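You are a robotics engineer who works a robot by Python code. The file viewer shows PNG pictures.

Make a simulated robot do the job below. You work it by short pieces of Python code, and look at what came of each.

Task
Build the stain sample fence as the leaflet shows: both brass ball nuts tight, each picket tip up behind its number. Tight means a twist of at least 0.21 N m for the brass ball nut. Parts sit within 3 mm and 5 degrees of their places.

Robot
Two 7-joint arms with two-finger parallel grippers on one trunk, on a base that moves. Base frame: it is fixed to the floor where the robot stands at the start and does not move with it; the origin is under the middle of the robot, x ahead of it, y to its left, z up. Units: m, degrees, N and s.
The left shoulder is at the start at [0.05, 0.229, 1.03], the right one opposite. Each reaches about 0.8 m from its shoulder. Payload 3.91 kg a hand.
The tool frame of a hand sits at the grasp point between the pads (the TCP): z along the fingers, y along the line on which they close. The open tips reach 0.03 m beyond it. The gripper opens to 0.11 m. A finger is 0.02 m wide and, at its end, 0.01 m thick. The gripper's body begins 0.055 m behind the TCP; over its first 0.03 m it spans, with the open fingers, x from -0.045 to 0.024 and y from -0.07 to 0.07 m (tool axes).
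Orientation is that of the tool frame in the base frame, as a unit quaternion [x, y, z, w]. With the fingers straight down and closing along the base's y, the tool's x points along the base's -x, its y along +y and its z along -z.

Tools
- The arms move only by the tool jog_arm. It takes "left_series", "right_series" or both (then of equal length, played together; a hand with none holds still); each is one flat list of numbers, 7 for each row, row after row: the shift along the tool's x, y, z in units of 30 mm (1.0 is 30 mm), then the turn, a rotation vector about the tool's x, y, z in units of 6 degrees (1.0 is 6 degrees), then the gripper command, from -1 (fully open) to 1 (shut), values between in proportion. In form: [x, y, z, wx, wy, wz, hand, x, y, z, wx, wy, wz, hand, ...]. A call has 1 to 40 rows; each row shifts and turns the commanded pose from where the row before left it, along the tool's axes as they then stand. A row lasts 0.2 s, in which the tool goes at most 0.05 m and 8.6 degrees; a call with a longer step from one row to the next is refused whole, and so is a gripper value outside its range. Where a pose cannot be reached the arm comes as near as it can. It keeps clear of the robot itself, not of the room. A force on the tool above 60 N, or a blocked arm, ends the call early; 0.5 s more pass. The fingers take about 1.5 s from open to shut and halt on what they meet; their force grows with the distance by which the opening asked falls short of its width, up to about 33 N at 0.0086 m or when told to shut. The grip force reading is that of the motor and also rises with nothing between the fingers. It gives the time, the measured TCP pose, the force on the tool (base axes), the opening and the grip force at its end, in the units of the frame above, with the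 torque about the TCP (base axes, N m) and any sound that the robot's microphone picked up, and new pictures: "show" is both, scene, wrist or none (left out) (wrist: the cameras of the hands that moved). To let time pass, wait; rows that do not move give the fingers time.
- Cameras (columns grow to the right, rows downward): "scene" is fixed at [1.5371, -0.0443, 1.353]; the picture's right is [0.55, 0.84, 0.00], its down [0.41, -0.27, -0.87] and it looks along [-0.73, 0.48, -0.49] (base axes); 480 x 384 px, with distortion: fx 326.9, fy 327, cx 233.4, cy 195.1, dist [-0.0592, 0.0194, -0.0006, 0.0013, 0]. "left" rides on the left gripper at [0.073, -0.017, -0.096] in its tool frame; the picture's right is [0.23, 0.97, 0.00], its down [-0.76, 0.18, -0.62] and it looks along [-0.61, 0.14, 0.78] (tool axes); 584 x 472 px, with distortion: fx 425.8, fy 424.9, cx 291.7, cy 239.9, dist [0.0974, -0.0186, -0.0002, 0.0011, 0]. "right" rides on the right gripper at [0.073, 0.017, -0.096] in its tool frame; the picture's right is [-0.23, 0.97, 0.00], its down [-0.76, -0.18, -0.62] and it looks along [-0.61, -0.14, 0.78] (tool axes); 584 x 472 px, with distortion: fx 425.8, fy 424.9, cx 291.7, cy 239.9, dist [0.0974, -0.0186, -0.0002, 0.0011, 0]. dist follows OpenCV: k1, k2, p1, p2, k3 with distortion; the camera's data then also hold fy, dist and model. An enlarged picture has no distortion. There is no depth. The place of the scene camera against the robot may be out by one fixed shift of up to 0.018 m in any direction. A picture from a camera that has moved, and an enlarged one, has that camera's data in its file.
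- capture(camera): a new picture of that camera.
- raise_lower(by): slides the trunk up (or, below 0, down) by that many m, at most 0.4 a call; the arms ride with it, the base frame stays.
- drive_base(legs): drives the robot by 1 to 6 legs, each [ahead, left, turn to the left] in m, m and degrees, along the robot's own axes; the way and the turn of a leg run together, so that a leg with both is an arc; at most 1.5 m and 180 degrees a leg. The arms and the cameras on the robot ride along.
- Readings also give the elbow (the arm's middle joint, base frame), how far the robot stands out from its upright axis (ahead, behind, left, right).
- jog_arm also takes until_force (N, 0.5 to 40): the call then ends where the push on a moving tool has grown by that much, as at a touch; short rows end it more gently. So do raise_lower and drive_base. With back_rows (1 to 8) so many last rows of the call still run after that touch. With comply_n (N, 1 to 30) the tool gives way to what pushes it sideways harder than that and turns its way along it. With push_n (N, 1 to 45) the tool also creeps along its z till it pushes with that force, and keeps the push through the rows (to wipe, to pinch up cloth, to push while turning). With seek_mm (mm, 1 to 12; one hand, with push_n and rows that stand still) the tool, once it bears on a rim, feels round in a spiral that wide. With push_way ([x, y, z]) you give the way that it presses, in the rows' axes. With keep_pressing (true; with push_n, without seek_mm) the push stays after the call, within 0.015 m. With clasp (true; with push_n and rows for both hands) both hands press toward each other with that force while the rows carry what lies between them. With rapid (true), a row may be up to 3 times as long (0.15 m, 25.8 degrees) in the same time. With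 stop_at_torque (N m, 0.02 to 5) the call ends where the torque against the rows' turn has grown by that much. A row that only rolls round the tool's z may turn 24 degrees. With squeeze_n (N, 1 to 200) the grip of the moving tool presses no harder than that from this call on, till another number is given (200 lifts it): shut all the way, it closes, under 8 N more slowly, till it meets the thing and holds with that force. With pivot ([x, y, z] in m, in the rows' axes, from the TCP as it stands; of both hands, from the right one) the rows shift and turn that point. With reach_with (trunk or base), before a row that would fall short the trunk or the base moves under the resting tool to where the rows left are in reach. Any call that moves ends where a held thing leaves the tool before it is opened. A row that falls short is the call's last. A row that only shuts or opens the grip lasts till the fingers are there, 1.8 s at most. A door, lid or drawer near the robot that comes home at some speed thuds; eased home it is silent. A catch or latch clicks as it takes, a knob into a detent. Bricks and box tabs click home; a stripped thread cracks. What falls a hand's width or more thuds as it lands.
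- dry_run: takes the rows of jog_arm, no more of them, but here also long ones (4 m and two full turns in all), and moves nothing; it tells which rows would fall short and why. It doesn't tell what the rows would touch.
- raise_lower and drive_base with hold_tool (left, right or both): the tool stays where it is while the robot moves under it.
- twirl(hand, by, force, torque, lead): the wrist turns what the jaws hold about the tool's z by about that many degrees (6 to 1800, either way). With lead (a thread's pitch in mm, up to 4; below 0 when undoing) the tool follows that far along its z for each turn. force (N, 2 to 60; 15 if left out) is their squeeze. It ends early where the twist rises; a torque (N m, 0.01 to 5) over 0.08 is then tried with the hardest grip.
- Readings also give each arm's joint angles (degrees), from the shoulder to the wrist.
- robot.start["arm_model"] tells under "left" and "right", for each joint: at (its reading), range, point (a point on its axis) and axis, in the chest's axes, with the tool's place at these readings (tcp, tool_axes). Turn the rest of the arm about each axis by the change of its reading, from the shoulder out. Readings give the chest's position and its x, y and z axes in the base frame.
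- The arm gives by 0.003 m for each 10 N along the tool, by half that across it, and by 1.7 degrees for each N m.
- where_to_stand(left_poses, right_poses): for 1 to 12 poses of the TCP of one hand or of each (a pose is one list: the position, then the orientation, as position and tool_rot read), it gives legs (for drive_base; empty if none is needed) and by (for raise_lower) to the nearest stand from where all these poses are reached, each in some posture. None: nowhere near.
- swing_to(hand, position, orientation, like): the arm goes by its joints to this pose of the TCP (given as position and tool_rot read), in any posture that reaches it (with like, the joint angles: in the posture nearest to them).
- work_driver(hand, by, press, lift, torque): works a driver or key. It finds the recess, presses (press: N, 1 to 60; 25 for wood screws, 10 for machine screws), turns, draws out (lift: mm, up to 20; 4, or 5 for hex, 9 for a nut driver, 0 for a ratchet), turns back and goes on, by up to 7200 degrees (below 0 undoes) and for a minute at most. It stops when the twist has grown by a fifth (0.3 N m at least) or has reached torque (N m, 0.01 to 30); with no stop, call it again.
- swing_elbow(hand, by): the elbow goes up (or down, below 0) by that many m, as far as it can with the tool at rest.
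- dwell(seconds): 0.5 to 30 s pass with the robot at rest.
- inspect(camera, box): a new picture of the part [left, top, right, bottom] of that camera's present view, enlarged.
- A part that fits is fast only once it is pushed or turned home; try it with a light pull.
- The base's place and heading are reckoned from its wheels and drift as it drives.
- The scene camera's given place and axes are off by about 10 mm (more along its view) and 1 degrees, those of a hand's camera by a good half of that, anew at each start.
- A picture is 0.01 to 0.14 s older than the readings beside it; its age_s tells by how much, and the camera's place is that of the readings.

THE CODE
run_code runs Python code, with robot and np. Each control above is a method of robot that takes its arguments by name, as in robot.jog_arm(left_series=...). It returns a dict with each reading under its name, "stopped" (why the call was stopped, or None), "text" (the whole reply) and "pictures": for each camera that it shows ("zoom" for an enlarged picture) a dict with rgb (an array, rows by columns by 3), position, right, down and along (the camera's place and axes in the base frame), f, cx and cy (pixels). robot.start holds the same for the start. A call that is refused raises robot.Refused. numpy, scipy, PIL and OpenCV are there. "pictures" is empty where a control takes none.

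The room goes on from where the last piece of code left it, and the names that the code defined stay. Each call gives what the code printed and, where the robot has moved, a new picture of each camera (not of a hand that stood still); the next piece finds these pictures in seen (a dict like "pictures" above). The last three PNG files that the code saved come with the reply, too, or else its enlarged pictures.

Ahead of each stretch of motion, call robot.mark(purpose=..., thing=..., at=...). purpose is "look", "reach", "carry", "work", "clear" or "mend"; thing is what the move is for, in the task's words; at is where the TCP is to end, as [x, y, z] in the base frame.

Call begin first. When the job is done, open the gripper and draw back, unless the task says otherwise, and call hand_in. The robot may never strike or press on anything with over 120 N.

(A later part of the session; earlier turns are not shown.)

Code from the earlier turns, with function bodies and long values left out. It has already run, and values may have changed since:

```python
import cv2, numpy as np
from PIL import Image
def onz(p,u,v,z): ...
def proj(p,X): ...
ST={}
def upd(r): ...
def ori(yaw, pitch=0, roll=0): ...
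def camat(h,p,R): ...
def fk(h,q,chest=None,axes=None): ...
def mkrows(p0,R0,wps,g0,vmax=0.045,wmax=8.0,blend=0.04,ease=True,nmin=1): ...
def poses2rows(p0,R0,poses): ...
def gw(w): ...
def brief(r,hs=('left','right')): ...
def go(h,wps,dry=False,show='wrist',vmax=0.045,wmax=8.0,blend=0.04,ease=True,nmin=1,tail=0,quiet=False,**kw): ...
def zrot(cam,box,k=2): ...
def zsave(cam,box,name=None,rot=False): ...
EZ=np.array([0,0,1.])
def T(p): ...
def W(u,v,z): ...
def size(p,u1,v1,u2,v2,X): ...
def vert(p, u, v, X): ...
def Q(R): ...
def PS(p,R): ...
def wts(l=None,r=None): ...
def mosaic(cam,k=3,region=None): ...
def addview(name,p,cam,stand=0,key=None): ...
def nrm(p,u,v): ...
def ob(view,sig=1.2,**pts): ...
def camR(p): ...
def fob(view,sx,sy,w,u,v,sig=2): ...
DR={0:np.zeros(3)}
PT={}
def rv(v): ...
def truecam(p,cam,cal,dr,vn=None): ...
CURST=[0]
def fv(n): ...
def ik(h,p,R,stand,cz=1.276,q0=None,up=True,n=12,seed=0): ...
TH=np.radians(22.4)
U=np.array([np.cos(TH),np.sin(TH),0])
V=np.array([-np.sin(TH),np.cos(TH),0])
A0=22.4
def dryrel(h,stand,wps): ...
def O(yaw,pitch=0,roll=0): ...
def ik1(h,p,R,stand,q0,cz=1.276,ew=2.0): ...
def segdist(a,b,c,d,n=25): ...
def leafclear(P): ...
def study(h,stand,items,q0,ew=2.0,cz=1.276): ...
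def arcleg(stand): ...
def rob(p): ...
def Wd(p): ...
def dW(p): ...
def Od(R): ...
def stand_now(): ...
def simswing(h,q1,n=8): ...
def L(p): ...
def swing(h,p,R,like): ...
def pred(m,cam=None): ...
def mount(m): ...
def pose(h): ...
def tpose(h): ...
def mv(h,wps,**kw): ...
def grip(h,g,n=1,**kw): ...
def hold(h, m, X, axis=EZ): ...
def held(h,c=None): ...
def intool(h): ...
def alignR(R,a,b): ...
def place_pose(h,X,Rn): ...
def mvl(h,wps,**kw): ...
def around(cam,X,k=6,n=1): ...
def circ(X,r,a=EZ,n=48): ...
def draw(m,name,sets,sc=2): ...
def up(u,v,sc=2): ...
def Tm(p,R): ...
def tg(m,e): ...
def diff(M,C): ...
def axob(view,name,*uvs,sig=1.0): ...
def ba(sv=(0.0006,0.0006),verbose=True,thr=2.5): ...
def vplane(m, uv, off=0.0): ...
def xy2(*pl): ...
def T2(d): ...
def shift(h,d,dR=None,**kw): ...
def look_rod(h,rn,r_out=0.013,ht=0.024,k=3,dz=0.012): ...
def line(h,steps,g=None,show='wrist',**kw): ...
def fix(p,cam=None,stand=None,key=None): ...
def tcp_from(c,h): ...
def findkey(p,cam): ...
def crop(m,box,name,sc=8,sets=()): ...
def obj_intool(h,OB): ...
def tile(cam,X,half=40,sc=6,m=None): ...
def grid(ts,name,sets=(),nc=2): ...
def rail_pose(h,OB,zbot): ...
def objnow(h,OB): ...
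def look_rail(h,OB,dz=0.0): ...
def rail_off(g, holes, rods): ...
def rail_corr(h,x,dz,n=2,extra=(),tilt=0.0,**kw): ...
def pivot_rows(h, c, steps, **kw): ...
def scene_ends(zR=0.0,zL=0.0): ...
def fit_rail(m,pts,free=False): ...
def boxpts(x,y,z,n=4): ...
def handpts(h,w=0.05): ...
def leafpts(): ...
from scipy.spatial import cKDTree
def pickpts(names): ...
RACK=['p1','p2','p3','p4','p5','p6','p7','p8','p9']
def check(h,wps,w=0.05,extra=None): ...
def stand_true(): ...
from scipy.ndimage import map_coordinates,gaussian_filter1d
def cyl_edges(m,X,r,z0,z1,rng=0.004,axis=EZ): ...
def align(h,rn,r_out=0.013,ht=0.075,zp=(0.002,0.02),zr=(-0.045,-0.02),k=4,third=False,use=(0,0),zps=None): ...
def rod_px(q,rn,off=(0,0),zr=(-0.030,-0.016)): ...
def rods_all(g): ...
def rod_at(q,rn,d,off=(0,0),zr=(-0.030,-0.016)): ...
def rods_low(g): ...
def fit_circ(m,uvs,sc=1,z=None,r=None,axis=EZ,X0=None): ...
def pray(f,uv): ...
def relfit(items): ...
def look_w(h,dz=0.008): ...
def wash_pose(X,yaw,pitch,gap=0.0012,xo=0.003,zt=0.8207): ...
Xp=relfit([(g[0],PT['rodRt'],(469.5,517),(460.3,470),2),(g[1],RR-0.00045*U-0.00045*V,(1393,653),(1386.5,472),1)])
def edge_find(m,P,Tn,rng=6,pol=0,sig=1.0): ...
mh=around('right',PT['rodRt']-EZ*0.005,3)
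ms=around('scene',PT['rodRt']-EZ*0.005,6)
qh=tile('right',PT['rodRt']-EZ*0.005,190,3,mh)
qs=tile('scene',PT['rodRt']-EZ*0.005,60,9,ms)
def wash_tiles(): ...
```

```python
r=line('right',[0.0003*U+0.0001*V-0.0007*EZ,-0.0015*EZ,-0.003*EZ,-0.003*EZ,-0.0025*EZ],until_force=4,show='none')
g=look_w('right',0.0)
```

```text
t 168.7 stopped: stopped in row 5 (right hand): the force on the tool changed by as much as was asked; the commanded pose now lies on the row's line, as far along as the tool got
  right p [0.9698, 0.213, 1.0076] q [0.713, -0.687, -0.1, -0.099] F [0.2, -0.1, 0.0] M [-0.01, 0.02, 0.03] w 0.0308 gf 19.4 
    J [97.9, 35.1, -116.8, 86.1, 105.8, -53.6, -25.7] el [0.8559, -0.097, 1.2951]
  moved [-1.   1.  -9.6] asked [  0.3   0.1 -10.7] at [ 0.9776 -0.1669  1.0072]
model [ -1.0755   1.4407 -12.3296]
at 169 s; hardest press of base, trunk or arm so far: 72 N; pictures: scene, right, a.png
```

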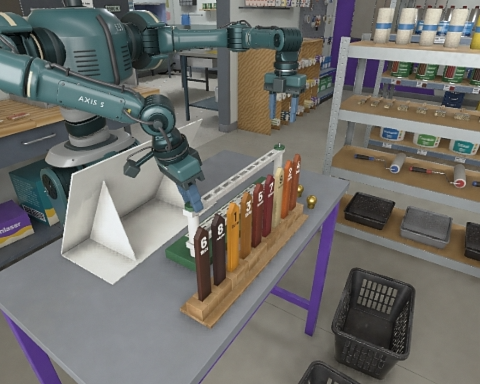

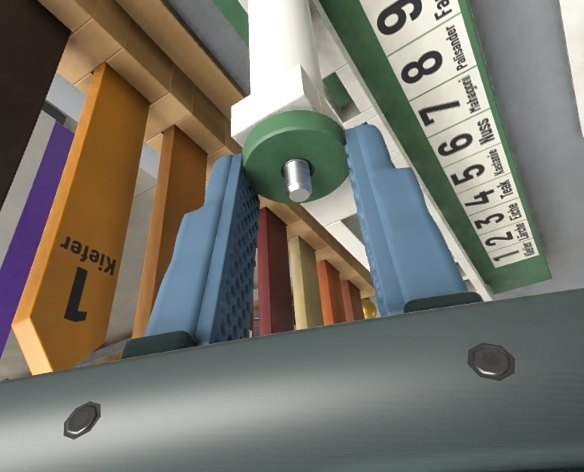

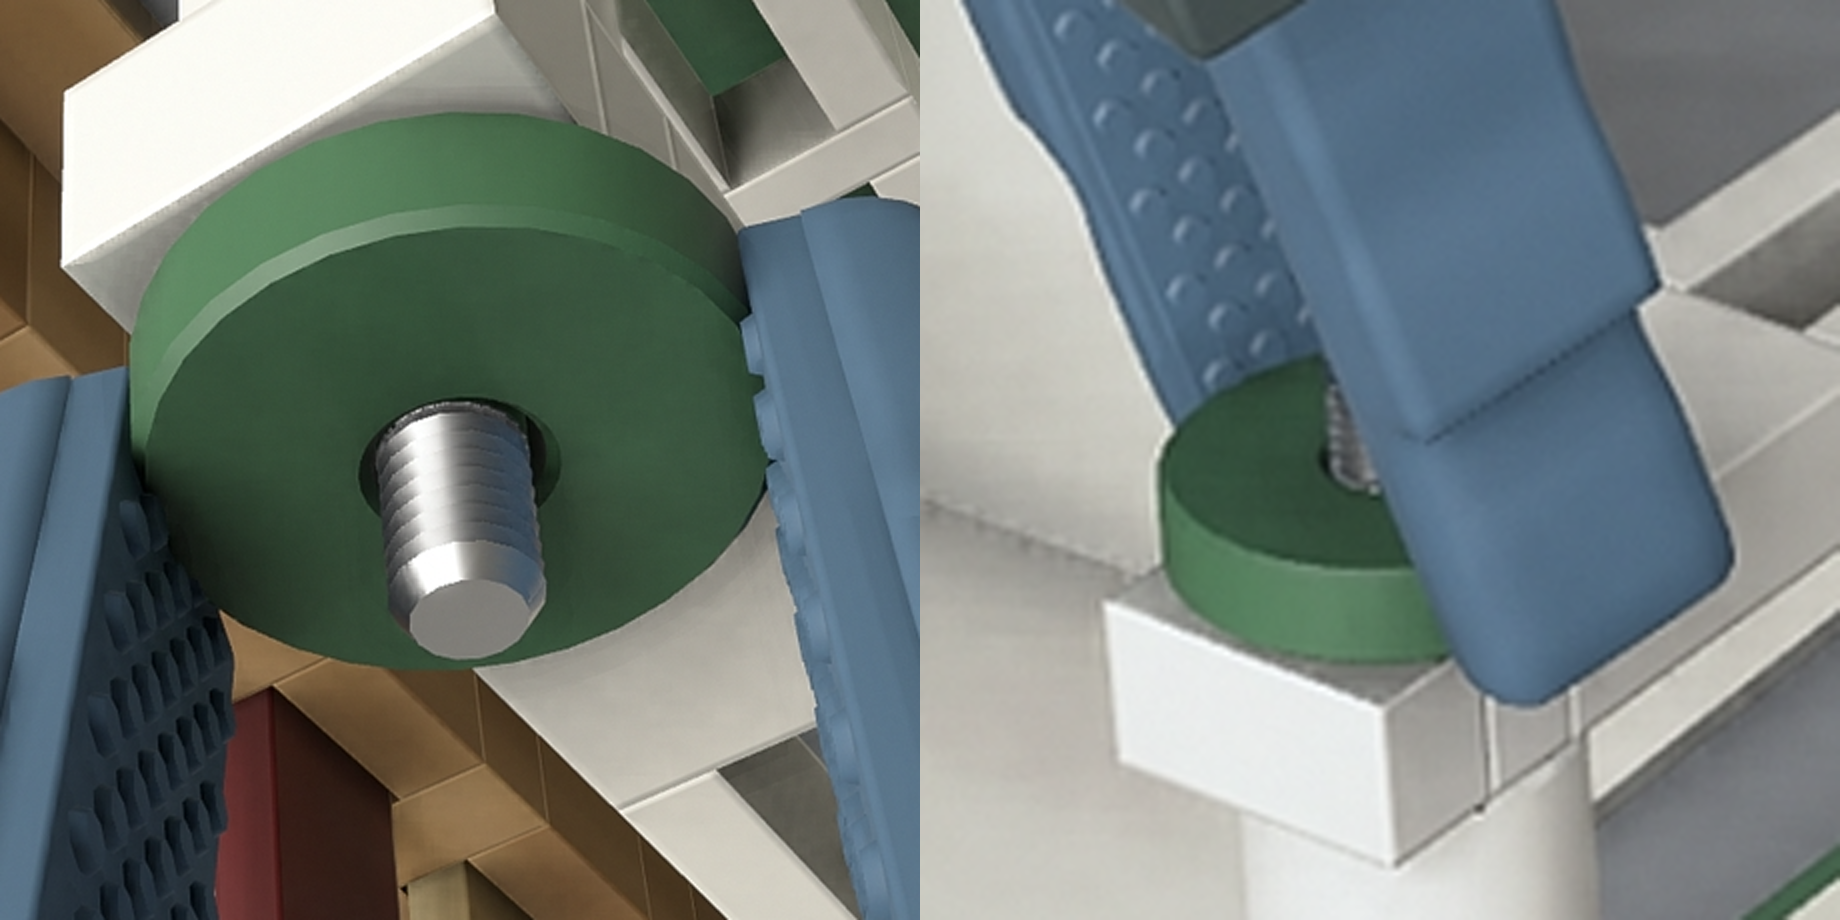

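```python
p,R=tpose('right');m=mosaic('scene',5,(100,80,230,220))
gridp=np.array([p+R.apply([x,0,z]) for x in np.arange(-0.08,0.121,0.02) for z in np.arange(-0.22,0.041,0.02)])
axp=np.array([p+R.apply([0,0,z]) for z in np.arange(-0.22,0.041,0.005)])
draw(m,'a.png',[(gridp,(255,0,0)),(axp,(255,255,0))],2)
f=fix(m);d=p-f['position'];print(R.inv().apply(d/np.linalg.norm(d)))
p2,R2_=tpose('left');m2=mosaic('scene',6,(245,20,325,130))
gridp=np.array([p2+R2_.apply([0,y,z]) for y in np.arange(-0.08,0.081,0.02) for z in np.arange(-0.22,0.041,0.02)])
draw(m2,'b.png',[(gridp,(255,0,0))],2);d=p2-f['position'];print(R2_.inv().apply(d/np.linalg.norm(d)))
```

```text
[-0.2527  0.7718  0.5835]
[ 0.8779 -0.4065  0.2532]
at 169 s; hardest press of base, trunk or arm so far: 72 N; pictures: a.png, b.png
```

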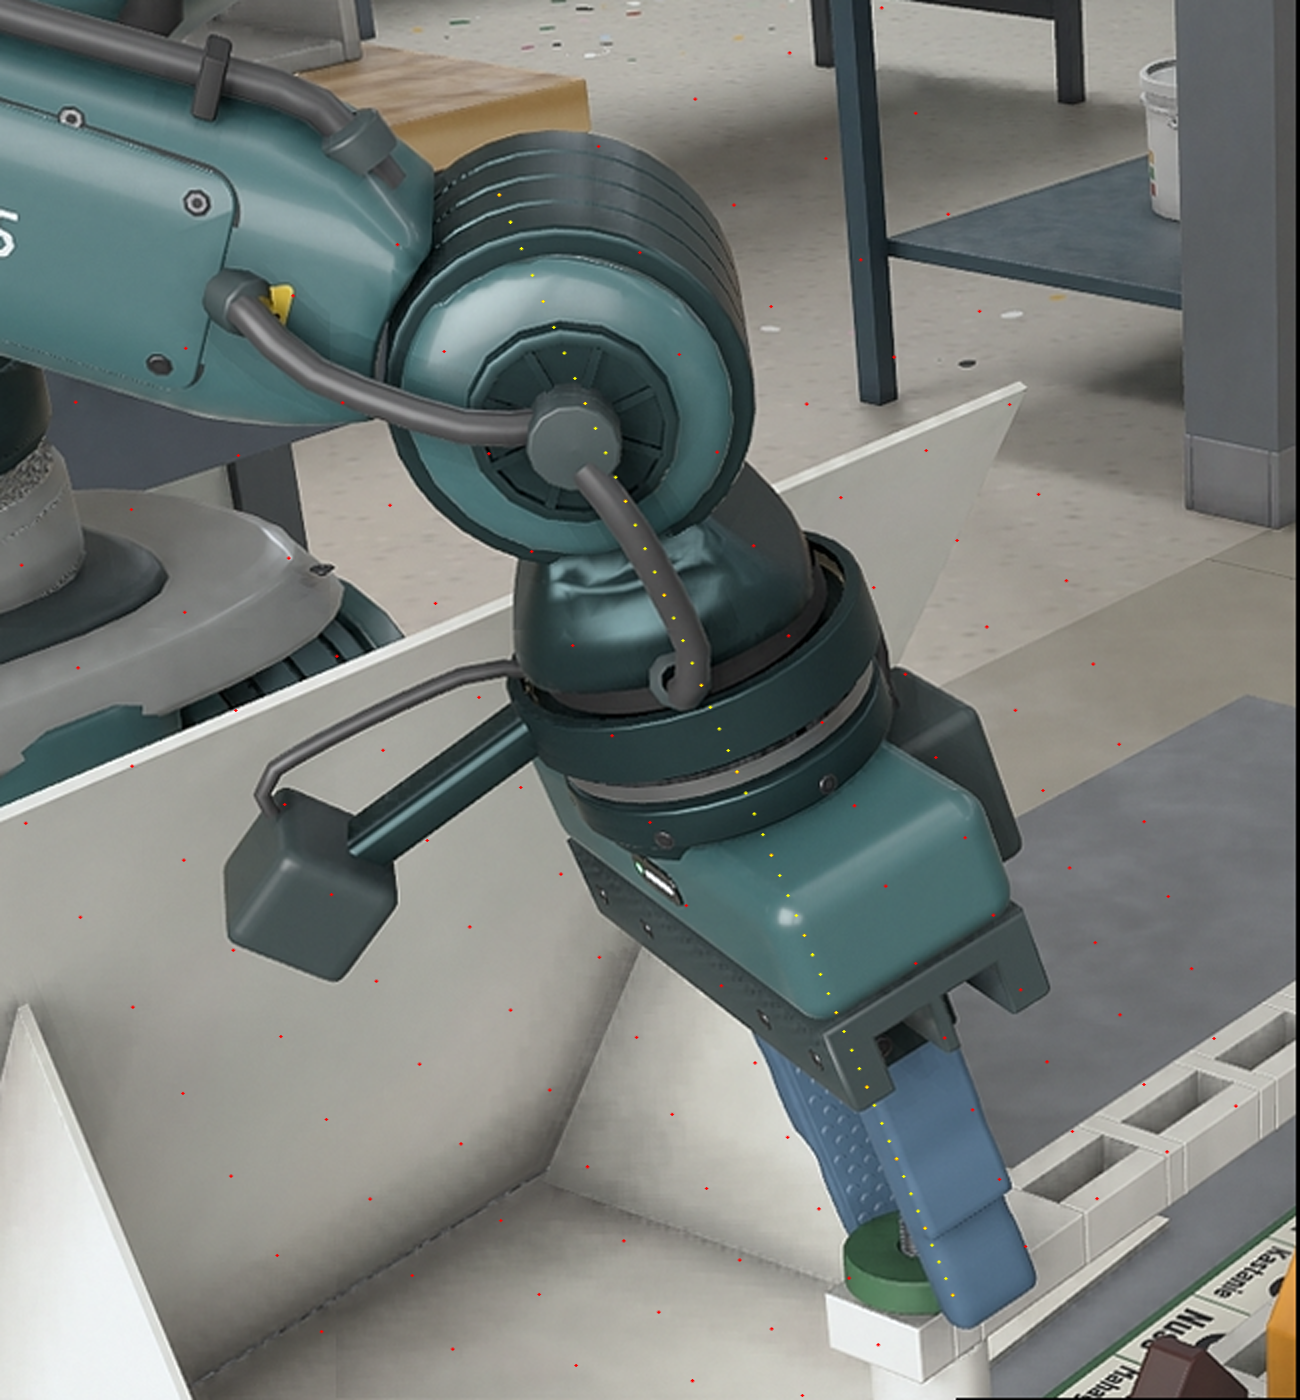

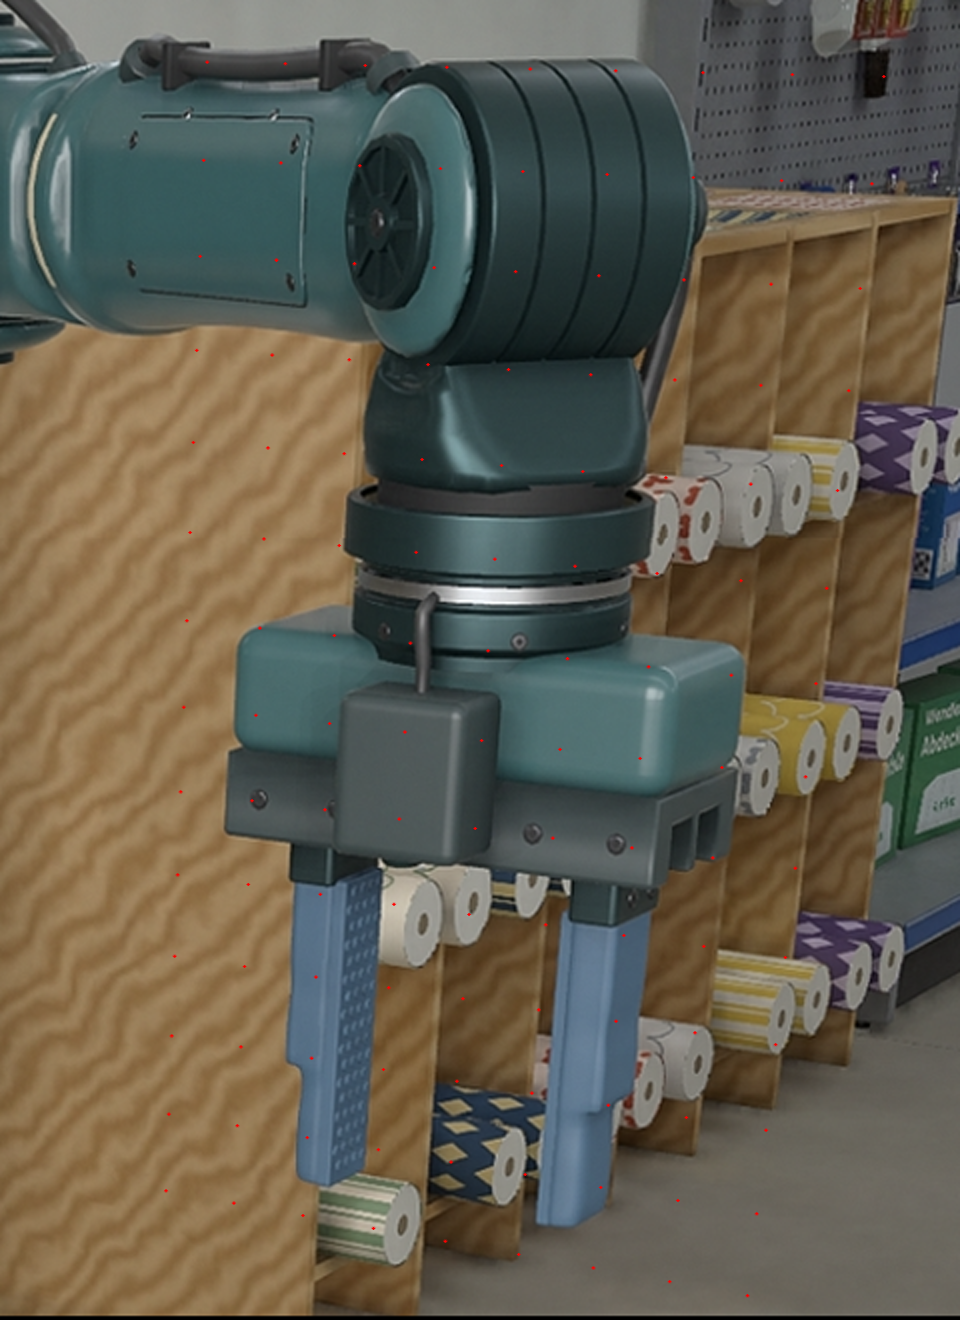

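```python
def fencepts(nuts=(),picks=()):
    P=[]
    for n in('rodLt','rodRt'):
        c=PT[n].copy()
        for z in np.arange(0.85,0.963,0.005): c[2]=z;P.append(circ(c,0.013,n=16))
        for z in(0.976,0.984): c[2]=z;P.append(circ(c,0.017,n=20))
        for z in(0.99,0.9955): c[2]=z;P.append(circ(c,0.004,n=6))
        if n in nuts:
            for z,r_ in((0.995,0.011),(1.002,0.014),(1.009,0.016),(1.016,0.014),(1.025,0.004)): c[2]=z;P.append(circ(c,r_,n=16))
    for z in(0.874,0.8875,0.9625,0.9765):
        for u in(0.967,0.993): P.append(np.array([W(u,v,z) for v in np.arange(-0.182,0.2701,0.004)]))
        for v in(-0.182,0.27): P.append(np.array([W(u,v,z) for u in np.arange(0.967,0.994,0.004)]))
    for u in(0.92,1.012): P.append(np.array([W(u,v,0.8495) for v in np.arange(-0.2,0.29,0.004)]))
    for k in picks:
        for z in np.arange(0.85,1.046,0.008):
            for dv in(-0.015,0,0.015):
                for du in(-0.005,0.005): P.append([W(0.98+du,0.044+(5-k)*0.038+dv,z)])
    return np.vstack(P)
def hp2(h,w):
    s=1 if h=='right' else -1
    return np.vstack([handpts(h,w),np.linspace([0.035,0,-0.13],[0.075,s*0.017,-0.115],10)])
FT=cKDTree(fencepts());PK=cKDTree(pickpts(RACK))
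for nm,oth in(('nut2','nut1'),('nut1',None)):
    out=[]
    for yw in range(-180,180,15):
        mn=9;mk=9
        for dz in np.arange(0,0.16,0.01):
            p=PT[nm]+EZ*(0.018+dz);H_=p+O(yw).apply(hp2('left',0.046));mn=min(mn,FT.query(H_)[0].min());mk=min(mk,PK.query(H_)[0].min())
        H_=PT[nm]+EZ*0.018+O(yw).apply(hp2('left',0.046))
        out.append((yw,round(mn*1000),round(mk*1000),round((np.linalg.norm(H_-PT['nut1'],axis=1).min()-0.016)*1000) if oth else 0))
    print(nm,out)
print({k:T(PT[k]).round(3) for k in PT if k[0] in 'pbr' or k.startswith('lab')})
```

```text
nut2 [(-180, 9, 53, 35), (-165, 11, 58, 26), (-150, 8, 54, 20), (-135, 4, 55, 20), (-120, 1, 65, 21), (-105, 2, 74, 20), (-90, 3, 78, 25), (-75, 2, 81, 33), (-60, 3, 78, 43), (-45, 2, 74, 50), (-30, 1, 67, 51), (-15, 2, 55, 45), (0, 1, 53, 35), (15, 2, 58, 26), (30, 2, 54, 20), (45, 3, 55, 20), (60, 1, 58, 21), (75, 2, 34, 20), (90, 3, 25, 25), (105, 2, 29, 33), (120, 3, 39, 43), (135, 2, 60, 50), (150, 1, 67, 51), (165, 8, 55, 45)]
nut1 [(-180, 71, 8, 0), (-165, 68, 12, 0), (-150, 62, 23, 0), (-135, 49, 28, 0), (-120, 45, 31, 0), (-105, 47, 34, 0), (-90, 47, 32, 0), (-75, 45, 29, 0), (-60, 48, 23, 0), (-45, 28, 10, 0), (-30, 16, 7, 0), (-15, 18, 12, 0), (0, 24, 8, 0), (15, 27, 12, 0), (30, 37, 21, 0), (45, 49, 13, 0), (60, 45, 6, 0), (75, 47, 5, 0), (90, 47, 20, 0), (105, 45, 29, 0), (120, 48, 23, 0), (135, 54, 10, 0), (150, 64, 7, 0), (165, 72, 12, 0)]
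{'rAn': array([0.673, 0.341, 0.836]), 'rAf': array([1.09 , 0.372, 0.836]), 'rBn': array([0.655, 0.444, 0.836]), 'rodLb': array([0.981, 0.254, 0.85 ]), 'rodLt': array([0.981, 0.254, 0.996]), 'labnl': array([0.913, 0.215, 0.85 ]), 'labfl': array([0.955, 0.215, 0.85 ]), 'basenl': array([0.907, 0.285, 0.845]), 'rBf': array([1.074, 0.44 , 0.836]), 'p4': array([1.091, 0.135, 1.024]), 'p2': array([1.09 , 0.083, 1.025]), 'p9': array([1.09 , 0.034, 1.025]), 'p7': array([ 1.089, -0.015,  1.025]), 'p5': array([ 1.089, -0.064,  1.024]), 'p3': array([ 1.088, -0.115,  1.025]), 'p1': array([ 1.087, -0.165,  1.025]), 'p8': array([ 1.085, -0.215,  1.025]), 'p6': array([ 1.085, -0.264,  1.024]), 'rodRt': array([ 0.98 , -0.165,  0.996]), 'rodRb': array([ 0.98 , -0.165,  0.85 ]), 'basefr': array([ 1.017, -0.193,  0.846]), 'rkp': array([1.052, 0.171, 0.827]), 'labfr': array([ 0.954, -0.126,  0.849])}
at 169 s; hardest press of base, trunk or arm so far: 72 N; pictures: none, as the robot has not moved
```

```python
items=[('nut2',(1.0535,0.273,0.864),(190,0)),('rodL',(0.98,0.254,1.03),(150,0)),('nut1',(1.116,0.227,0.864),(105,0)),('rodR',(0.98,-0.165,1.03),(90,0)),
 ('p1',(1.087,-0.165,1.0),(90,0)),('p1up',(1.087,-0.165,1.19),(90,0)),('s1up',(0.98,0.196,1.19),(90,0)),('s1',(0.98,0.196,1.02),(90,0)),('p4',(1.091,0.135,1.0),(90,0)),('p4up',(1.091,0.135,1.19),(90,0)),('p6',(1.085,-0.264,1.0),(90,0)),('p6up',(1.085,-0.264,1.19),(90,0)),('s9up',(0.98,-0.108,1.19),(90,0)),('s9',(0.98,-0.108,1.02),(90,0))]
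q0=np.array(ST['right_joint angles'],float)
def reach(stand,cz):
    c=W(stand[0],stand[1],cz);Ax=rv([0,0,TH+np.radians(stand[2])]);P,_=fk('right',q0,c,Ax);S=P[1]
    return T(S),[np.linalg.norm(W(*p)-O(*o).apply([0,0,0.19])-S) for n,p,o in items]
for hd in(35,45,55):
    for v0 in(0.1,0.15,0.2,0.25):
        S,d=reach((0.395,v0,hd),1.276);print(hd,v0,S.round(3),np.round(d,3)[[0,2,3,4,5,10,11]])
study('right',(0.395,0.15,50),items,q0,ew=0.0)
```

```text
35 0.1 [ 0.567 -0.059  1.276] [0.629 0.657 0.43  0.537 0.541 0.563 0.566]
35 0.15 [ 0.567 -0.009  1.276] [0.604 0.637 0.445 0.549 0.553 0.584 0.586]
35 0.2 [0.567 0.041 1.276] [0.583 0.62  0.465 0.566 0.569 0.607 0.61 ]
35 0.25 [0.567 0.091 1.276] [0.565 0.607 0.489 0.586 0.589 0.634 0.636]
45 0.1 [ 0.592 -0.027  1.276] [0.593 0.623 0.415 0.521 0.524 0.554 0.557]
45 0.15 [0.592 0.023 1.276] [0.569 0.604 0.435 0.536 0.54  0.577 0.58 ]
45 0.2 [0.592 0.073 1.276] [0.549 0.589 0.459 0.556 0.559 0.603 0.606]
45 0.25 [0.592 0.123 1.276] [0.533 0.578 0.486 0.579 0.582 0.633 0.635]
55 0.1 [0.611 0.01  1.276] [0.561 0.593 0.412 0.514 0.517 0.554 0.557]
55 0.15 [0.611 0.06  1.276] [0.539 0.576 0.435 0.533 0.536 0.58  0.583]
55 0.2 [0.611 0.11  1.276] [0.521 0.564 0.463 0.556 0.559 0.609 0.612]
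55 0.25 [0.611 0.16  1.276] [0.508 0.556 0.494 0.582 0.585 0.641 0.644]
nut2     err  0.0 q [  78.   47. -118.   58.  104.  -55. -131.] el [0.907 0.071 1.222] wr [1.053 0.273 1.054] clr [0.159 0.302]
rodL     err  0.0 q [ 101.   66. -115.   96.   93.  -75.  -71.] el [ 0.905 -0.027  1.296] wr [0.98  0.254 1.22 ] clr [0.215 0.233]
nut1     err  0.0 q [  72.   46. -109.   38.  108.  -60.  -65.] el [0.901 0.073 1.197] wr [1.116 0.227 1.054] clr [0.14  0.332]
rodR     err  0.0 q [ 67. 124. -93.  97. 101. -66. -70.] el [ 0.714 -0.242  1.337] wr [ 0.98  -0.165  1.22 ] clr [0.185 0.156]
p1       err  0.0 q [ 68. 103. -95.  66. 106. -69. -80.] el [ 0.806 -0.193  1.293] wr [ 1.087 -0.165  1.19 ] clr [0.188 0.263]
p1up     err  0.0 q [  66.  106.  -56.   65.   92. -102.  -79.] el [ 0.795 -0.199  1.315] wr [ 1.087 -0.165  1.38 ] clr [0.231 0.308]
s1up     err  0.0 q [  79.   74.  -58.  100.   91. -112.  -14.] el [ 0.893 -0.069  1.267] wr [0.98  0.196 1.38 ] clr [0.195 0.254]
s1       err  0.0 q [ 61.  77. -68. 102.  82. -85. -15.] el [ 0.883 -0.087  1.239] wr [0.98  0.196 1.21 ] clr [0.165 0.196]
p4       err  0.0 q [ 61.  75. -68.  76.  84. -82. -40.] el [ 0.886 -0.08   1.235] wr [1.091 0.135 1.19 ] clr [0.162 0.279]
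p4up     err  0.0 q [  83.   73.  -60.   75.   82. -111.  -40.] el [ 0.894 -0.066  1.273] wr [1.091 0.135 1.38 ] clr [0.201 0.322]
p6       err  0.0 q [  85.  103. -111.   46.  109.  -73. -100.] el [ 0.805 -0.195  1.273] wr [ 1.085 -0.264  1.19 ] clr [0.173 0.258]
p6up     err  0.0 q [  66.  105.  -54.   44.   85. -103. -100.] el [ 0.8   -0.196  1.313] wr [ 1.085 -0.264  1.38 ] clr [0.228 0.304]
s9up     err  0.0 q [ 73. 123. -64. 101. 101. -99. -59.] el [ 0.716 -0.243  1.33 ] wr [ 0.98  -0.108  1.38 ] clr [0.26  0.225]
s9       err  0.0 q [ 72. 120. -94. 103.  95. -69. -58.] el [ 0.731 -0.239  1.317] wr [ 0.98  -0.108  1.21 ] clr [0.175 0.158]
at 169 s; hardest press of base, trunk or arm so far: 72 N; pictures: none, as the robot has not moved
```

```python
sel=[i for i in items if i[0] in('nut2','rodL','nut1','rodR','p1','s1up','s1','p4up','p6','p6up','s9up','s9')]
rp=[L(Wd(W(*p)))+Q(Od(O(*o))) for n,p,o in sel]
r=robot.where_to_stand(right_poses=rp);print(r['text'])
def legend(legs):
    x,y,a=ST['robot x, y, heading'];a=np.radians(a)
    for ah,lf,tn in legs:
        th=np.radians(tn);k=np.sinc(th/2/np.pi);an=a+th/2;x+=k*(np.cos(an)*ah-np.sin(an)*lf);y+=k*(np.sin(an)*ah+np.cos(an)*lf);a+=th
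        print('  ->',T(dW([x,y,0]))[:2].round(3),round(np.degrees(a+DR[CURST[0]][2])-A0,1))
legend(r['legs'] or [])
print(ST['stands out'],ST['trunk travel left (down, up)'],stand_true())
m=mosaic('scene',4,(0,90,160,260))
u0,v0,_=stand_true()[0]
draw(m,'a.png',[(np.array([W(u0+du,v0-0.19,z) for du in np.arange(-0.1,0.21,0.05) for z in np.arange(0.6,1.01,0.05)]),(255,0,0)),(np.array([W(u0,v0,z) for z in np.arange(0.6,1.2,0.01)]),(255,255,0)),(np.array([W(u0+du,v0-0.19,0.82) for du in np.arange(-0.1,0.21,0.005)]),(0,255,0))],2)
```

```text
legs: None
by: None
[0.594, 0.295, 0.498, 0.466] [-0.491, 0.012] ((np.float64(0.44351524679064946), np.float64(-0.02082148261596886), np.float64(0.1925839236842677)), np.float64(1.2696000000000003))
at 169 s; hardest press of base, trunk or arm so far: 72 N; pictures: scene, a.png
```

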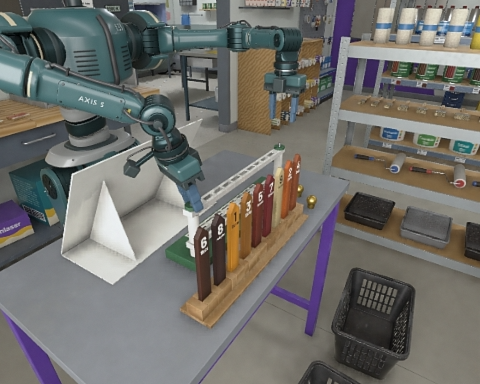

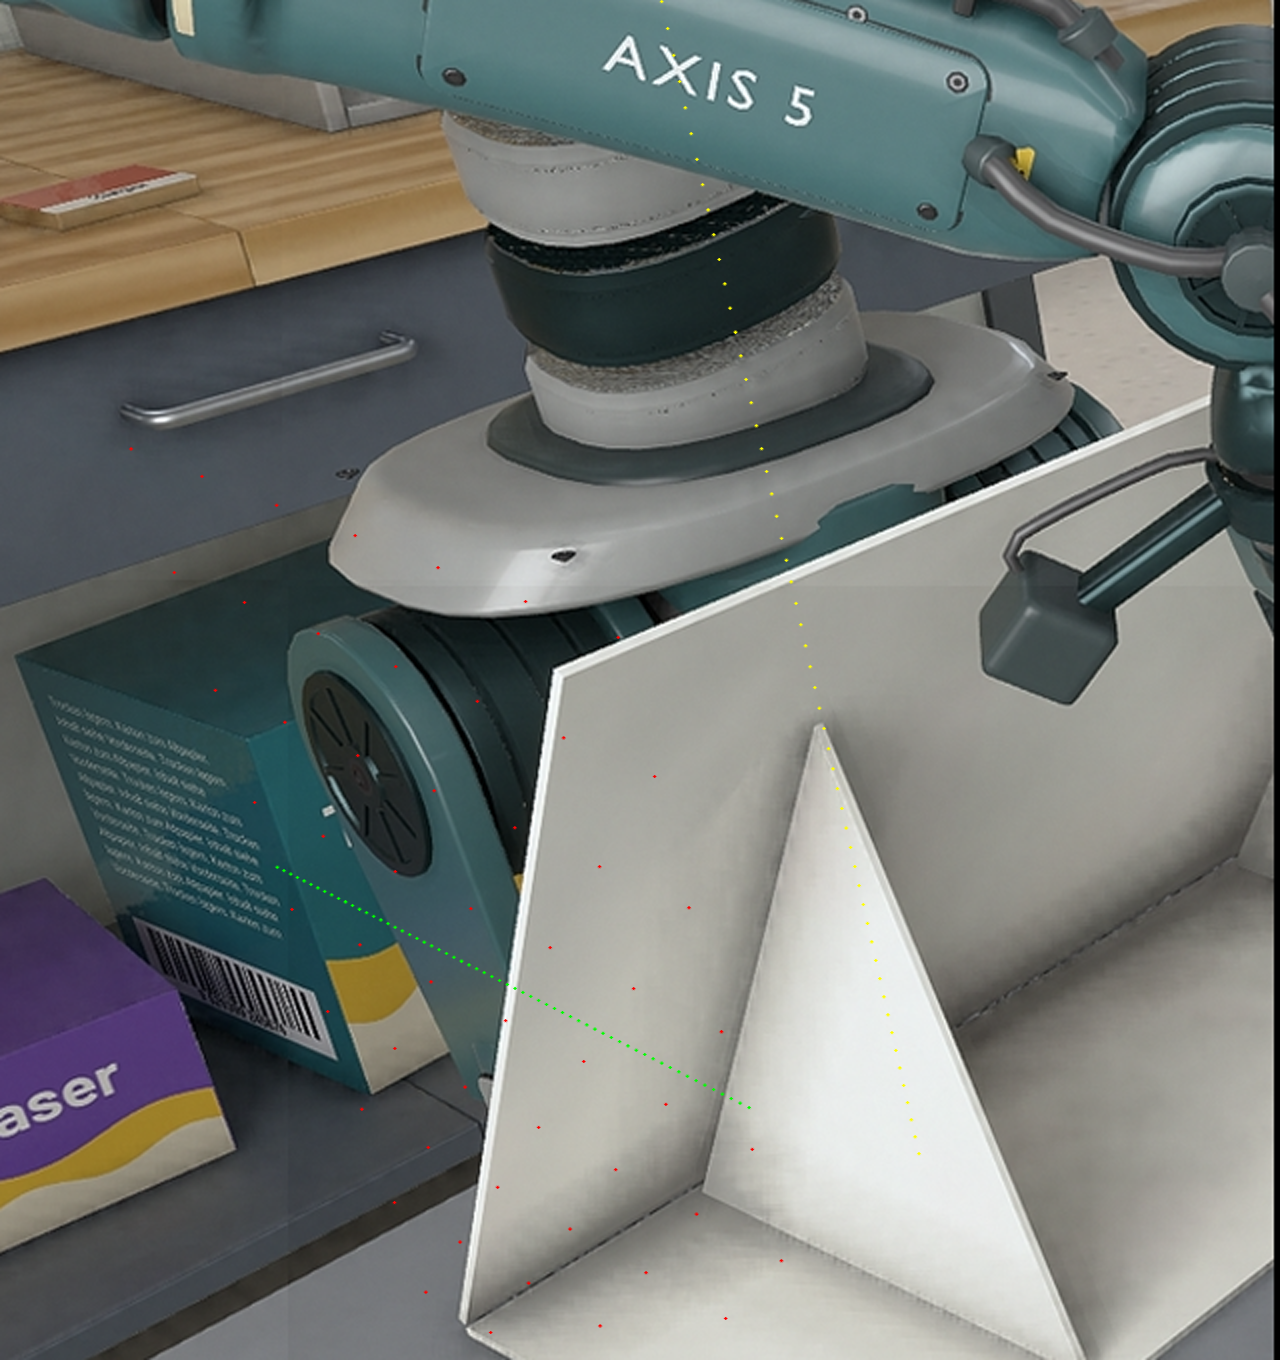

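```python
IT={n:(p,o) for n,p,o in items}
def ws(ns):
    rp=[L(Wd(W(*IT[n][0])))+Q(Od(O(*IT[n][1]))) for n in ns]
    r=robot.where_to_stand(right_poses=rp);print(ns,r['text'].replace('\n','; '));legend(r['legs'] or [])
for ns in(['nut1'],['nut2'],['nut1','nut2','rodL','rodR'],['p6','p4','s1'],['p6','p6up','p4','s1','s1up','s9'],['nut1','p6'],['nut2','p6'],['p4'],['p6']): ws(ns)
```

```text
['nut1'] legs: [[0.375, 0.825, 0.0]]; by: 0.0
  -> [0.811 0.807] 0.5
['nut2'] legs: [[-0.075, 0.225, 0.0], [0.0, 0.0, 60.0]]; by: -0.2
  -> [0.366 0.204] 0.5
  -> [0.366 0.204] 60.5
['nut1', 'nut2', 'rodL', 'rodR'] legs: [[-0.075, 0.225, 0.0], [0.0, 0.0, 60.0]]; by: -0.1
  -> [0.366 0.204] 0.5
  -> [0.366 0.204] 60.5
['p6', 'p4', 's1'] legs: [[-0.075, 0.0, 0.0], [0.0, 0.0, 60.0]]; by: -0.1
  -> [ 0.368 -0.021] 0.5
  -> [ 0.368 -0.021] 60.5
['p6', 'p6up', 'p4', 's1', 's1up', 's9'] legs: [[-0.075, -0.075, 0.0], [0.0, 0.0, 90.0]]; by: 0.0
  -> [ 0.369 -0.096] 0.5
  -> [ 0.369 -0.096] 90.5
['nut1', 'p6'] legs: [[-0.075, 0.075, 0.0], [0.0, 0.0, 60.0]]; by: -0.2
  -> [0.368 0.054] 0.5
  -> [0.368 0.054] 60.5
['nut2', 'p6'] legs: [[-0.075, 0.075, 0.0], [0.0, 0.0, 60.0]]; by: -0.1
  -> [0.368 0.054] 0.5
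  -> [0.368 0.054] 60.5
['p4'] legs: [[-0.075, 0.15, 0.0], [0.0, 0.0, 60.0]]; by: -0.1
  -> [0.367 0.129] 0.5
  -> [0.367 0.129] 60.5
['p6'] legs: [[0.0, 0.0, 15.0]]; by: -0.1
  -> [ 0.443 -0.021] 15.5
at 169 s; hardest press of base, trunk or arm so far: 72 N; pictures: scene
```

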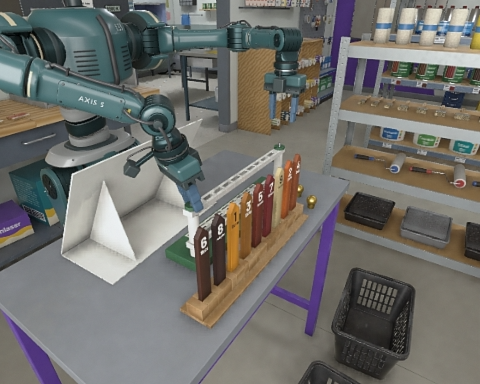

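```python
SN=(0.375,0.11,65)
items[5]=('p1up',(1.087,-0.165,1.16),(90,0));items[6]=('s1up',(0.98,0.196,1.16),(90,0));items[9]=('p4up',(1.091,0.135,1.16),(90,0));items[11]=('p6up',(1.085,-0.264,1.16),(90,0));items[12]=('s9up',(0.98,-0.108,1.16),(90,0))
S,d=reach(SN,1.27);print(S,np.round(d,3))
study('right',SN,items,q0,ew=0.0,cz=1.27)
print({k:(v*1000).round(1) for k,v in DR.items()})
# shelf post foot and neighbours on the floor
f=fix(robot.capture(camera='scene')['pictures']['scene'],'scene')
for uv in((327,172),(345,213),(400,255),(225,132)):
    print(uv,T(onz(f,*uv,0.0)) if True else None)
```

```text
[0.6037 0.0585 1.27  ] [0.543 0.427 0.581 0.441 0.538 0.538 0.409 0.405 0.5   0.5   0.585 0.585 0.419 0.416]
nut2     err  0.0 q [  79.   64. -120.   62.  106.  -53. -131.] el [0.911 0.076 1.231] wr [1.053 0.273 1.054] clr [0.167 0.302]
rodL     err  0.0 q [  97.   86. -107.   99.   89.  -81.  -72.] el [ 0.901 -0.032  1.27 ] wr [0.98  0.254 1.22 ] clr [0.2   0.233]
nut1     err  0.0 q [  67.   64. -104.   44.  110.  -59.  -64.] el [0.907 0.072 1.204] wr [1.116 0.227 1.054] clr [0.149 0.332]
rodR     err  0.0 q [  47.  136. -102.   95.  124.  -49.  -82.] el [ 0.746 -0.18   1.408] wr [ 0.98  -0.165  1.22 ] clr [0.202 0.156]
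p1       err  0.0 q [  53.  115. -103.   64.  130.  -58.  -90.] el [ 0.825 -0.15   1.336] wr [ 1.087 -0.165  1.19 ] clr [0.219 0.263]
p1up     err  0.0 q [ 40. 127. -79.  64. 130. -77. -90.] el [ 0.792 -0.149  1.404] wr [ 1.087 -0.165  1.35 ] clr [0.307 0.294]
s1up     err  0.0 q [  1. 133. -26. 104. 132. -63. -33.] el [ 0.82  -0.025  1.476] wr [0.98  0.196 1.35 ] clr [0.324 0.236]
s1       err  0.0 q [-18. 123. -24. 104. 120. -44. -25.] el [0.872 0.009 1.419] wr [0.98  0.196 1.21 ] clr [0.229 0.196]
p4       err  0.0 q [-20. 109. -22.  78. 123. -55. -48.] el [ 0.892 -0.02   1.354] wr [1.091 0.135 1.19 ] clr [0.254 0.279]
p4up     err  0.0 q [ -2. 123. -28.  78. 131. -72. -52.] el [ 0.854 -0.032  1.43 ] wr [1.091 0.135 1.35 ] clr [0.337 0.308]
p6       err  0.0 q [  66.  112. -123.   41.  142.  -65. -111.] el [ 0.829 -0.153  1.302] wr [ 1.085 -0.264  1.19 ] clr [0.199 0.258]
p6up     err  0.0 q [  42.  122.  -94.   41.  141.  -81. -111.] el [ 0.81  -0.147  1.379] wr [ 1.085 -0.264  1.35 ] clr [0.29  0.289]
s9up     err  0.0 q [ 56. 144. -77. 101. 116. -77. -68.] el [ 0.701 -0.202  1.408] wr [ 0.98  -0.108  1.35 ] clr [0.29  0.205]
s9       err  0.0 q [ 61. 134. -99. 102. 106. -58. -64.] el [ 0.741 -0.203  1.366] wr [ 0.98  -0.108  1.21 ] clr [0.19  0.158]
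{0: array([0., 0., 0.]), 1: array([-0.9,  2.6,  1.6]), 2: array([-1.6,  4.5,  4.8]), 3: array([-2.7,  4.6,  6.5])}
(327, 172) [ 0.5771  2.2319 -0.    ]
(345, 213) [0.9429 1.6025 0.    ]
(400, 255) [1.3921 1.3021 0.    ]
(225, 132) [-0.9122  2.6608  0.    ]
at 169 s; hardest press of base, trunk or arm so far: 72 N; pictures: none, as the robot has not moved
```

```python
SN=(0.378,0.13,58)
pr,Rr=tpose('right');pc=W(0.945,-0.235,1.185)
wr=[(pr+EZ*0.05,Rr),(pc,O(105,0))]
check('right',wr,0.048);mv('right',wr,dry=True)
robot.mark(purpose='clear',thing='green washer',at=L(Wd(pc)))
r=grip('right',gw(0.048),show='none')
r=mvl('right',wr,vmax=0.04,blend=0.03)
print(stand_true())
scene_ends(-0.0,-0.0)
```

```text
{'hand_leaf': 0.071, 'arm_leaf': 0.114, 'hand_rack': 0.058, 'table': 0.164, 'err': 0.001, 'reach': 0.472} q [ 118.   40. -112.   89.  111.  -88.  -60.] el [ 0.719 -0.433  1.381]
8 rows; every row is in reach
t 169.3 stopped: None
  right p [0.9698, 0.2131, 1.0077] q [0.713, -0.687, -0.1, -0.099] F [0.1, -0.8, 0.3] M [-0.03, -0.02, 0.0] w 0.0477 gf 0.2 
    J [97.9, 35.1, -116.8, 86.1, 105.8, -53.5, -25.7] el [0.855, -0.0971, 1.2975]
t 171.3 stopped: None
  right p [0.9664, 0.1375, 1.1856] q [0.895, -0.446, 0.0, 0.0] F [-0.2, 0.2, -0.3] M [-0.01, -0.01, 0.0] w 0.0477 gf 0.0 
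    J [118.0, 39.9, -111.8, 88.7, 111.3, -87.7, -60.5] el [0.8325, -0.1319, 1.3792]
  err [1.3694 0.5474 0.927 ] [ 0.0871  0.0443 -0.0176]
((np.float64(0.44360794544087306), np.float64(-0.020858992084729956), np.float64(0.1925839236842677)), np.float64(1.2697000000000003))
at 171 s; hardest press of base, trunk or arm so far: 72 N; pictures: scene, right, a.png
```

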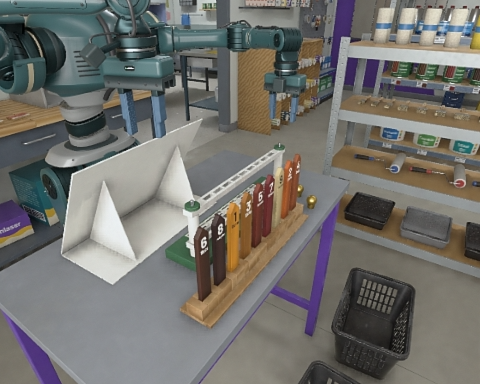

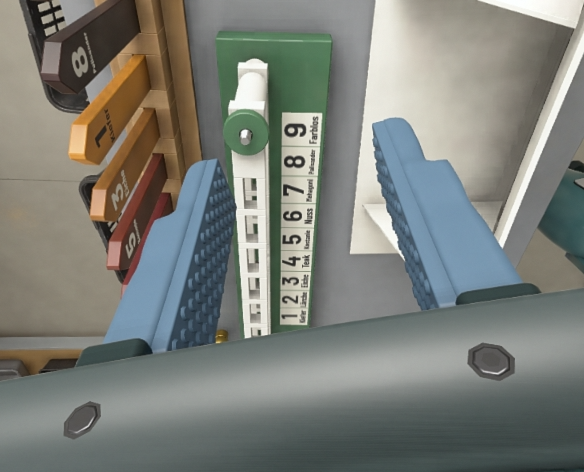

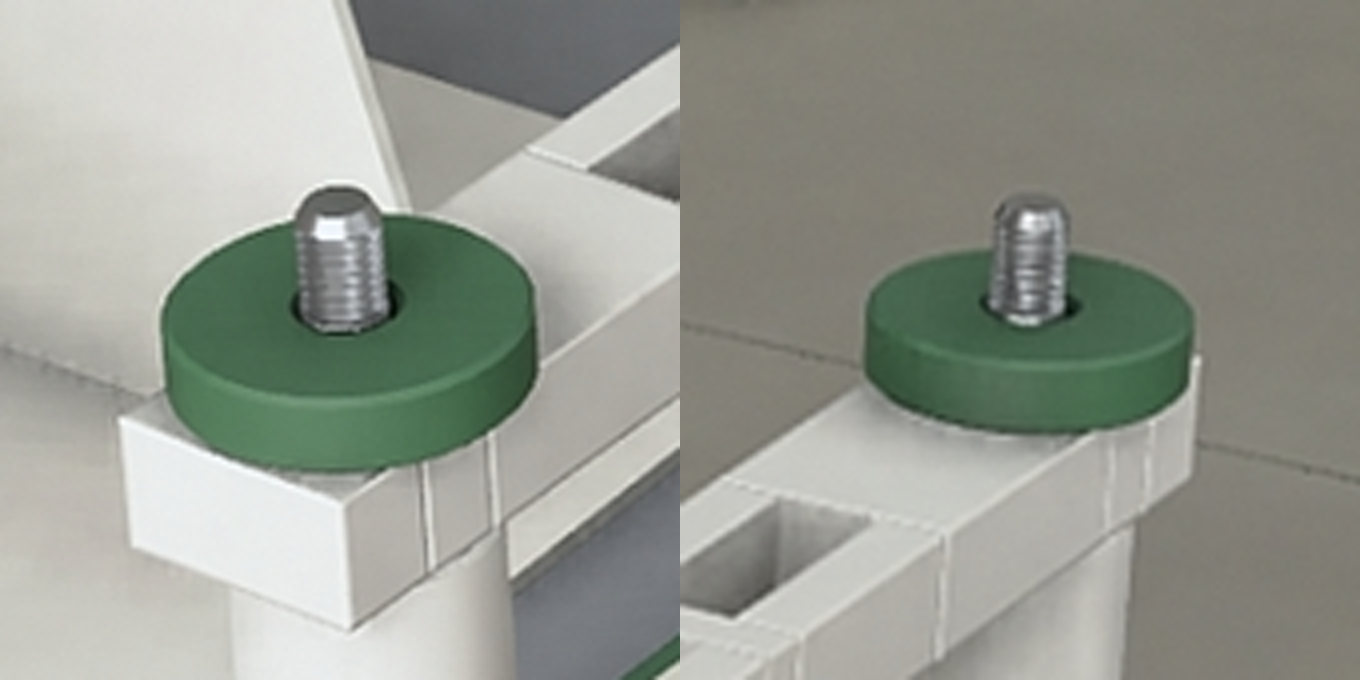

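```python
MR20=mosaic('right',4,(30,0,380,360))
(u0,v0,hd),cz=stand_true();a=np.radians(hd);du,dv=SN[0]-u0,SN[1]-v0
legs=[[float(np.cos(a)*du+np.sin(a)*dv),float(-np.sin(a)*du+np.cos(a)*dv),0.0],[0.0,0.0,float(SN[2]-hd)]];print(legs);legend(legs)
robot.mark(purpose='reach',thing='brass ball nut',at=L(Wd(PT['nut2']+EZ*0.018)))
r=upd(robot.drive_base(legs=legs));print(r['text'])
CURST[0]=4;DR[4]=DR[3].copy();print(stand_true(),T(tpose('right')[0]),T(tpose('left')[0]))
```

```text
[[-0.06510050498488415, 0.15107866245273113, 0.0], [0.0, 0.0, 57.80741607631573]]
  -> [0.377 0.13 ] 0.5
  -> [0.377 0.13 ] 58.3
time: 176.0
left_position: [0.1227, 0.8416, 1.0964]
left_tool_rot: [0.087, 0.996, 0.001, 0.001]
left_wrist_force: [-0.2, 0.2, 0.6]
left_moment: [0.02, 0.01, 0.01]
left_width: 0.0549
left_finger_force: 0.1
left_joint angles: [90.7, 45.5, -88.3, 80.9, 90.1, -92.1, -54.7]
left_elbow: [-0.0759, 0.6156, 1.2741]
right_position: [0.6038, 0.7207, 1.1863]
right_tool_rot: [0.999, 0.041, -0.001, 0.001]
right_wrist_force: [0.4, -0.7, 0.4]
right_moment: [-0.01, 0.01, 0.03]
right_width: 0.0477
right_finger_force: 0.0
right_joint angles: [118.0, 39.9, -111.8, 88.7, 111.3, -87.7, -60.3]
right_elbow: [0.7595, 0.4648, 1.38]
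trunk travel left (down, up): [-0.49, 0.013]
robot x, y, heading: [0.3011, 0.26, 80.3]
stands out: [0.594, 0.295, 0.498, 0.485]
chest position: [0.3034, 0.2638, 1.2711]
chest axes: [[0.1725, 0.985, 0.0], [-0.985, 0.1725, 0.0003], [0.0003, -0.0001, 1.0]]
hardest press of base, trunk or arm so far: 72 N
stops so far: 2
((np.float64(0.37958634490105475), np.float64(0.12964391374874537), np.float64(58.03653443712887)), np.float64(1.2711000000000001)) [0.8296 0.4409 1.1865] [0.4293 0.7328 1.0955]
at 176 s; hardest press of base, trunk or arm so far: 72 N; pictures: scene, right, left, 1319_zoom.png, 1320_zoom.png, 1321_zoom.png
```

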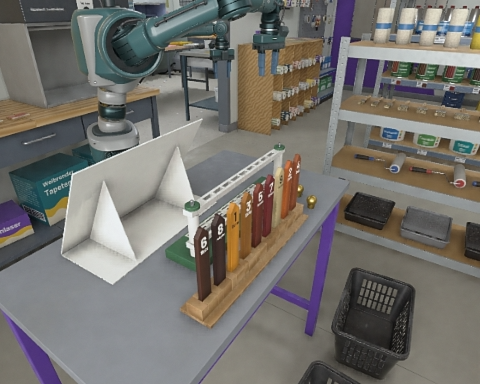

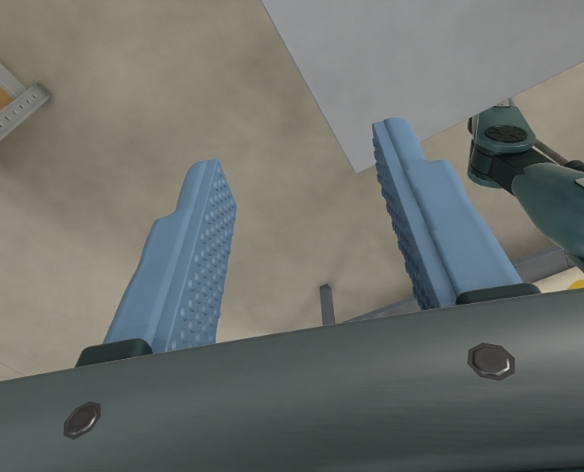

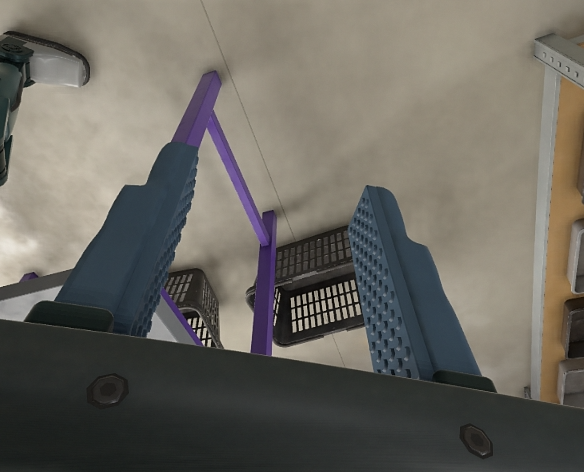

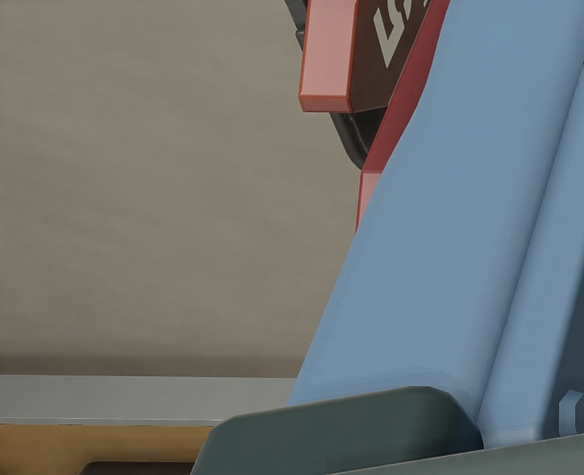

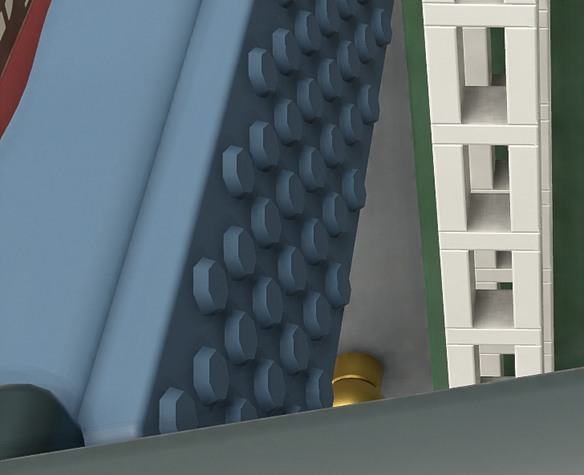

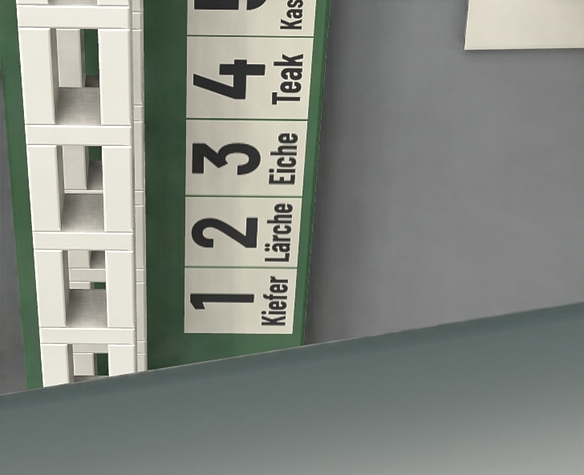

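```python
N2=W(1.0537,0.2732,0.846);N1=W(1.116,0.2275,0.846)
wr=[(W(1.04,0.31,1.07),O(186)),(N2+EZ*0.15+U*0.003,O(191)),(N2+EZ*0.115+U*0.003,O(191),gw(0.05))]
check('right',wr,0.05);mv('right',wr,dry=True)
r=mvl('right',wr,vmax=0.04,blend=0.04)
MR21=mosaic('right',4,(130,0,520,360));pred(MR21)
draw(MR21,'a.png',[(circ(N2,0.016),(255,0,0)),(circ(PT['rodLt'],0.003,n=12),(255,0,0))],1)
```

```text
{'hand_leaf': 0.244, 'arm_leaf': 0.152, 'hand_rack': 0.057, 'table': 0.111, 'err': 0.001, 'reach': 0.522} q [  94.   63. -121.   70.  102.  -65. -129.] el [0.911 0.04  1.272]
11 rows; every row is in reach
t 179.1 stopped: None
  right p [0.8742, 0.6504, 0.9607] q [0.959, 0.282, 0.0, -0.001] F [0.2, 0.2, 0.8] M [-0.04, 0.01, -0.01] w 0.0497 gf 0.0 
    J [92.6, 63.9, -118.3, 70.8, 100.5, -66.0, -128.4] el [0.831, 0.3783, 1.2685]
  err [-2.9448  0.4876 -0.7419] [-0.0113  0.2066 -0.1734]
{'washL': (1287, 1392), 'rodLb': (827, 831), 'nut2': (684, 332), 'labnl': (1046, 1147), 'labfl': (1074, 957), 'basenl': (638, 1165), 'd21': (1321, 948), 'rkp': (1472, 245)}
at 179 s; hardest press of base, trunk or arm so far: 72 N; pictures: scene, right, a.png
```

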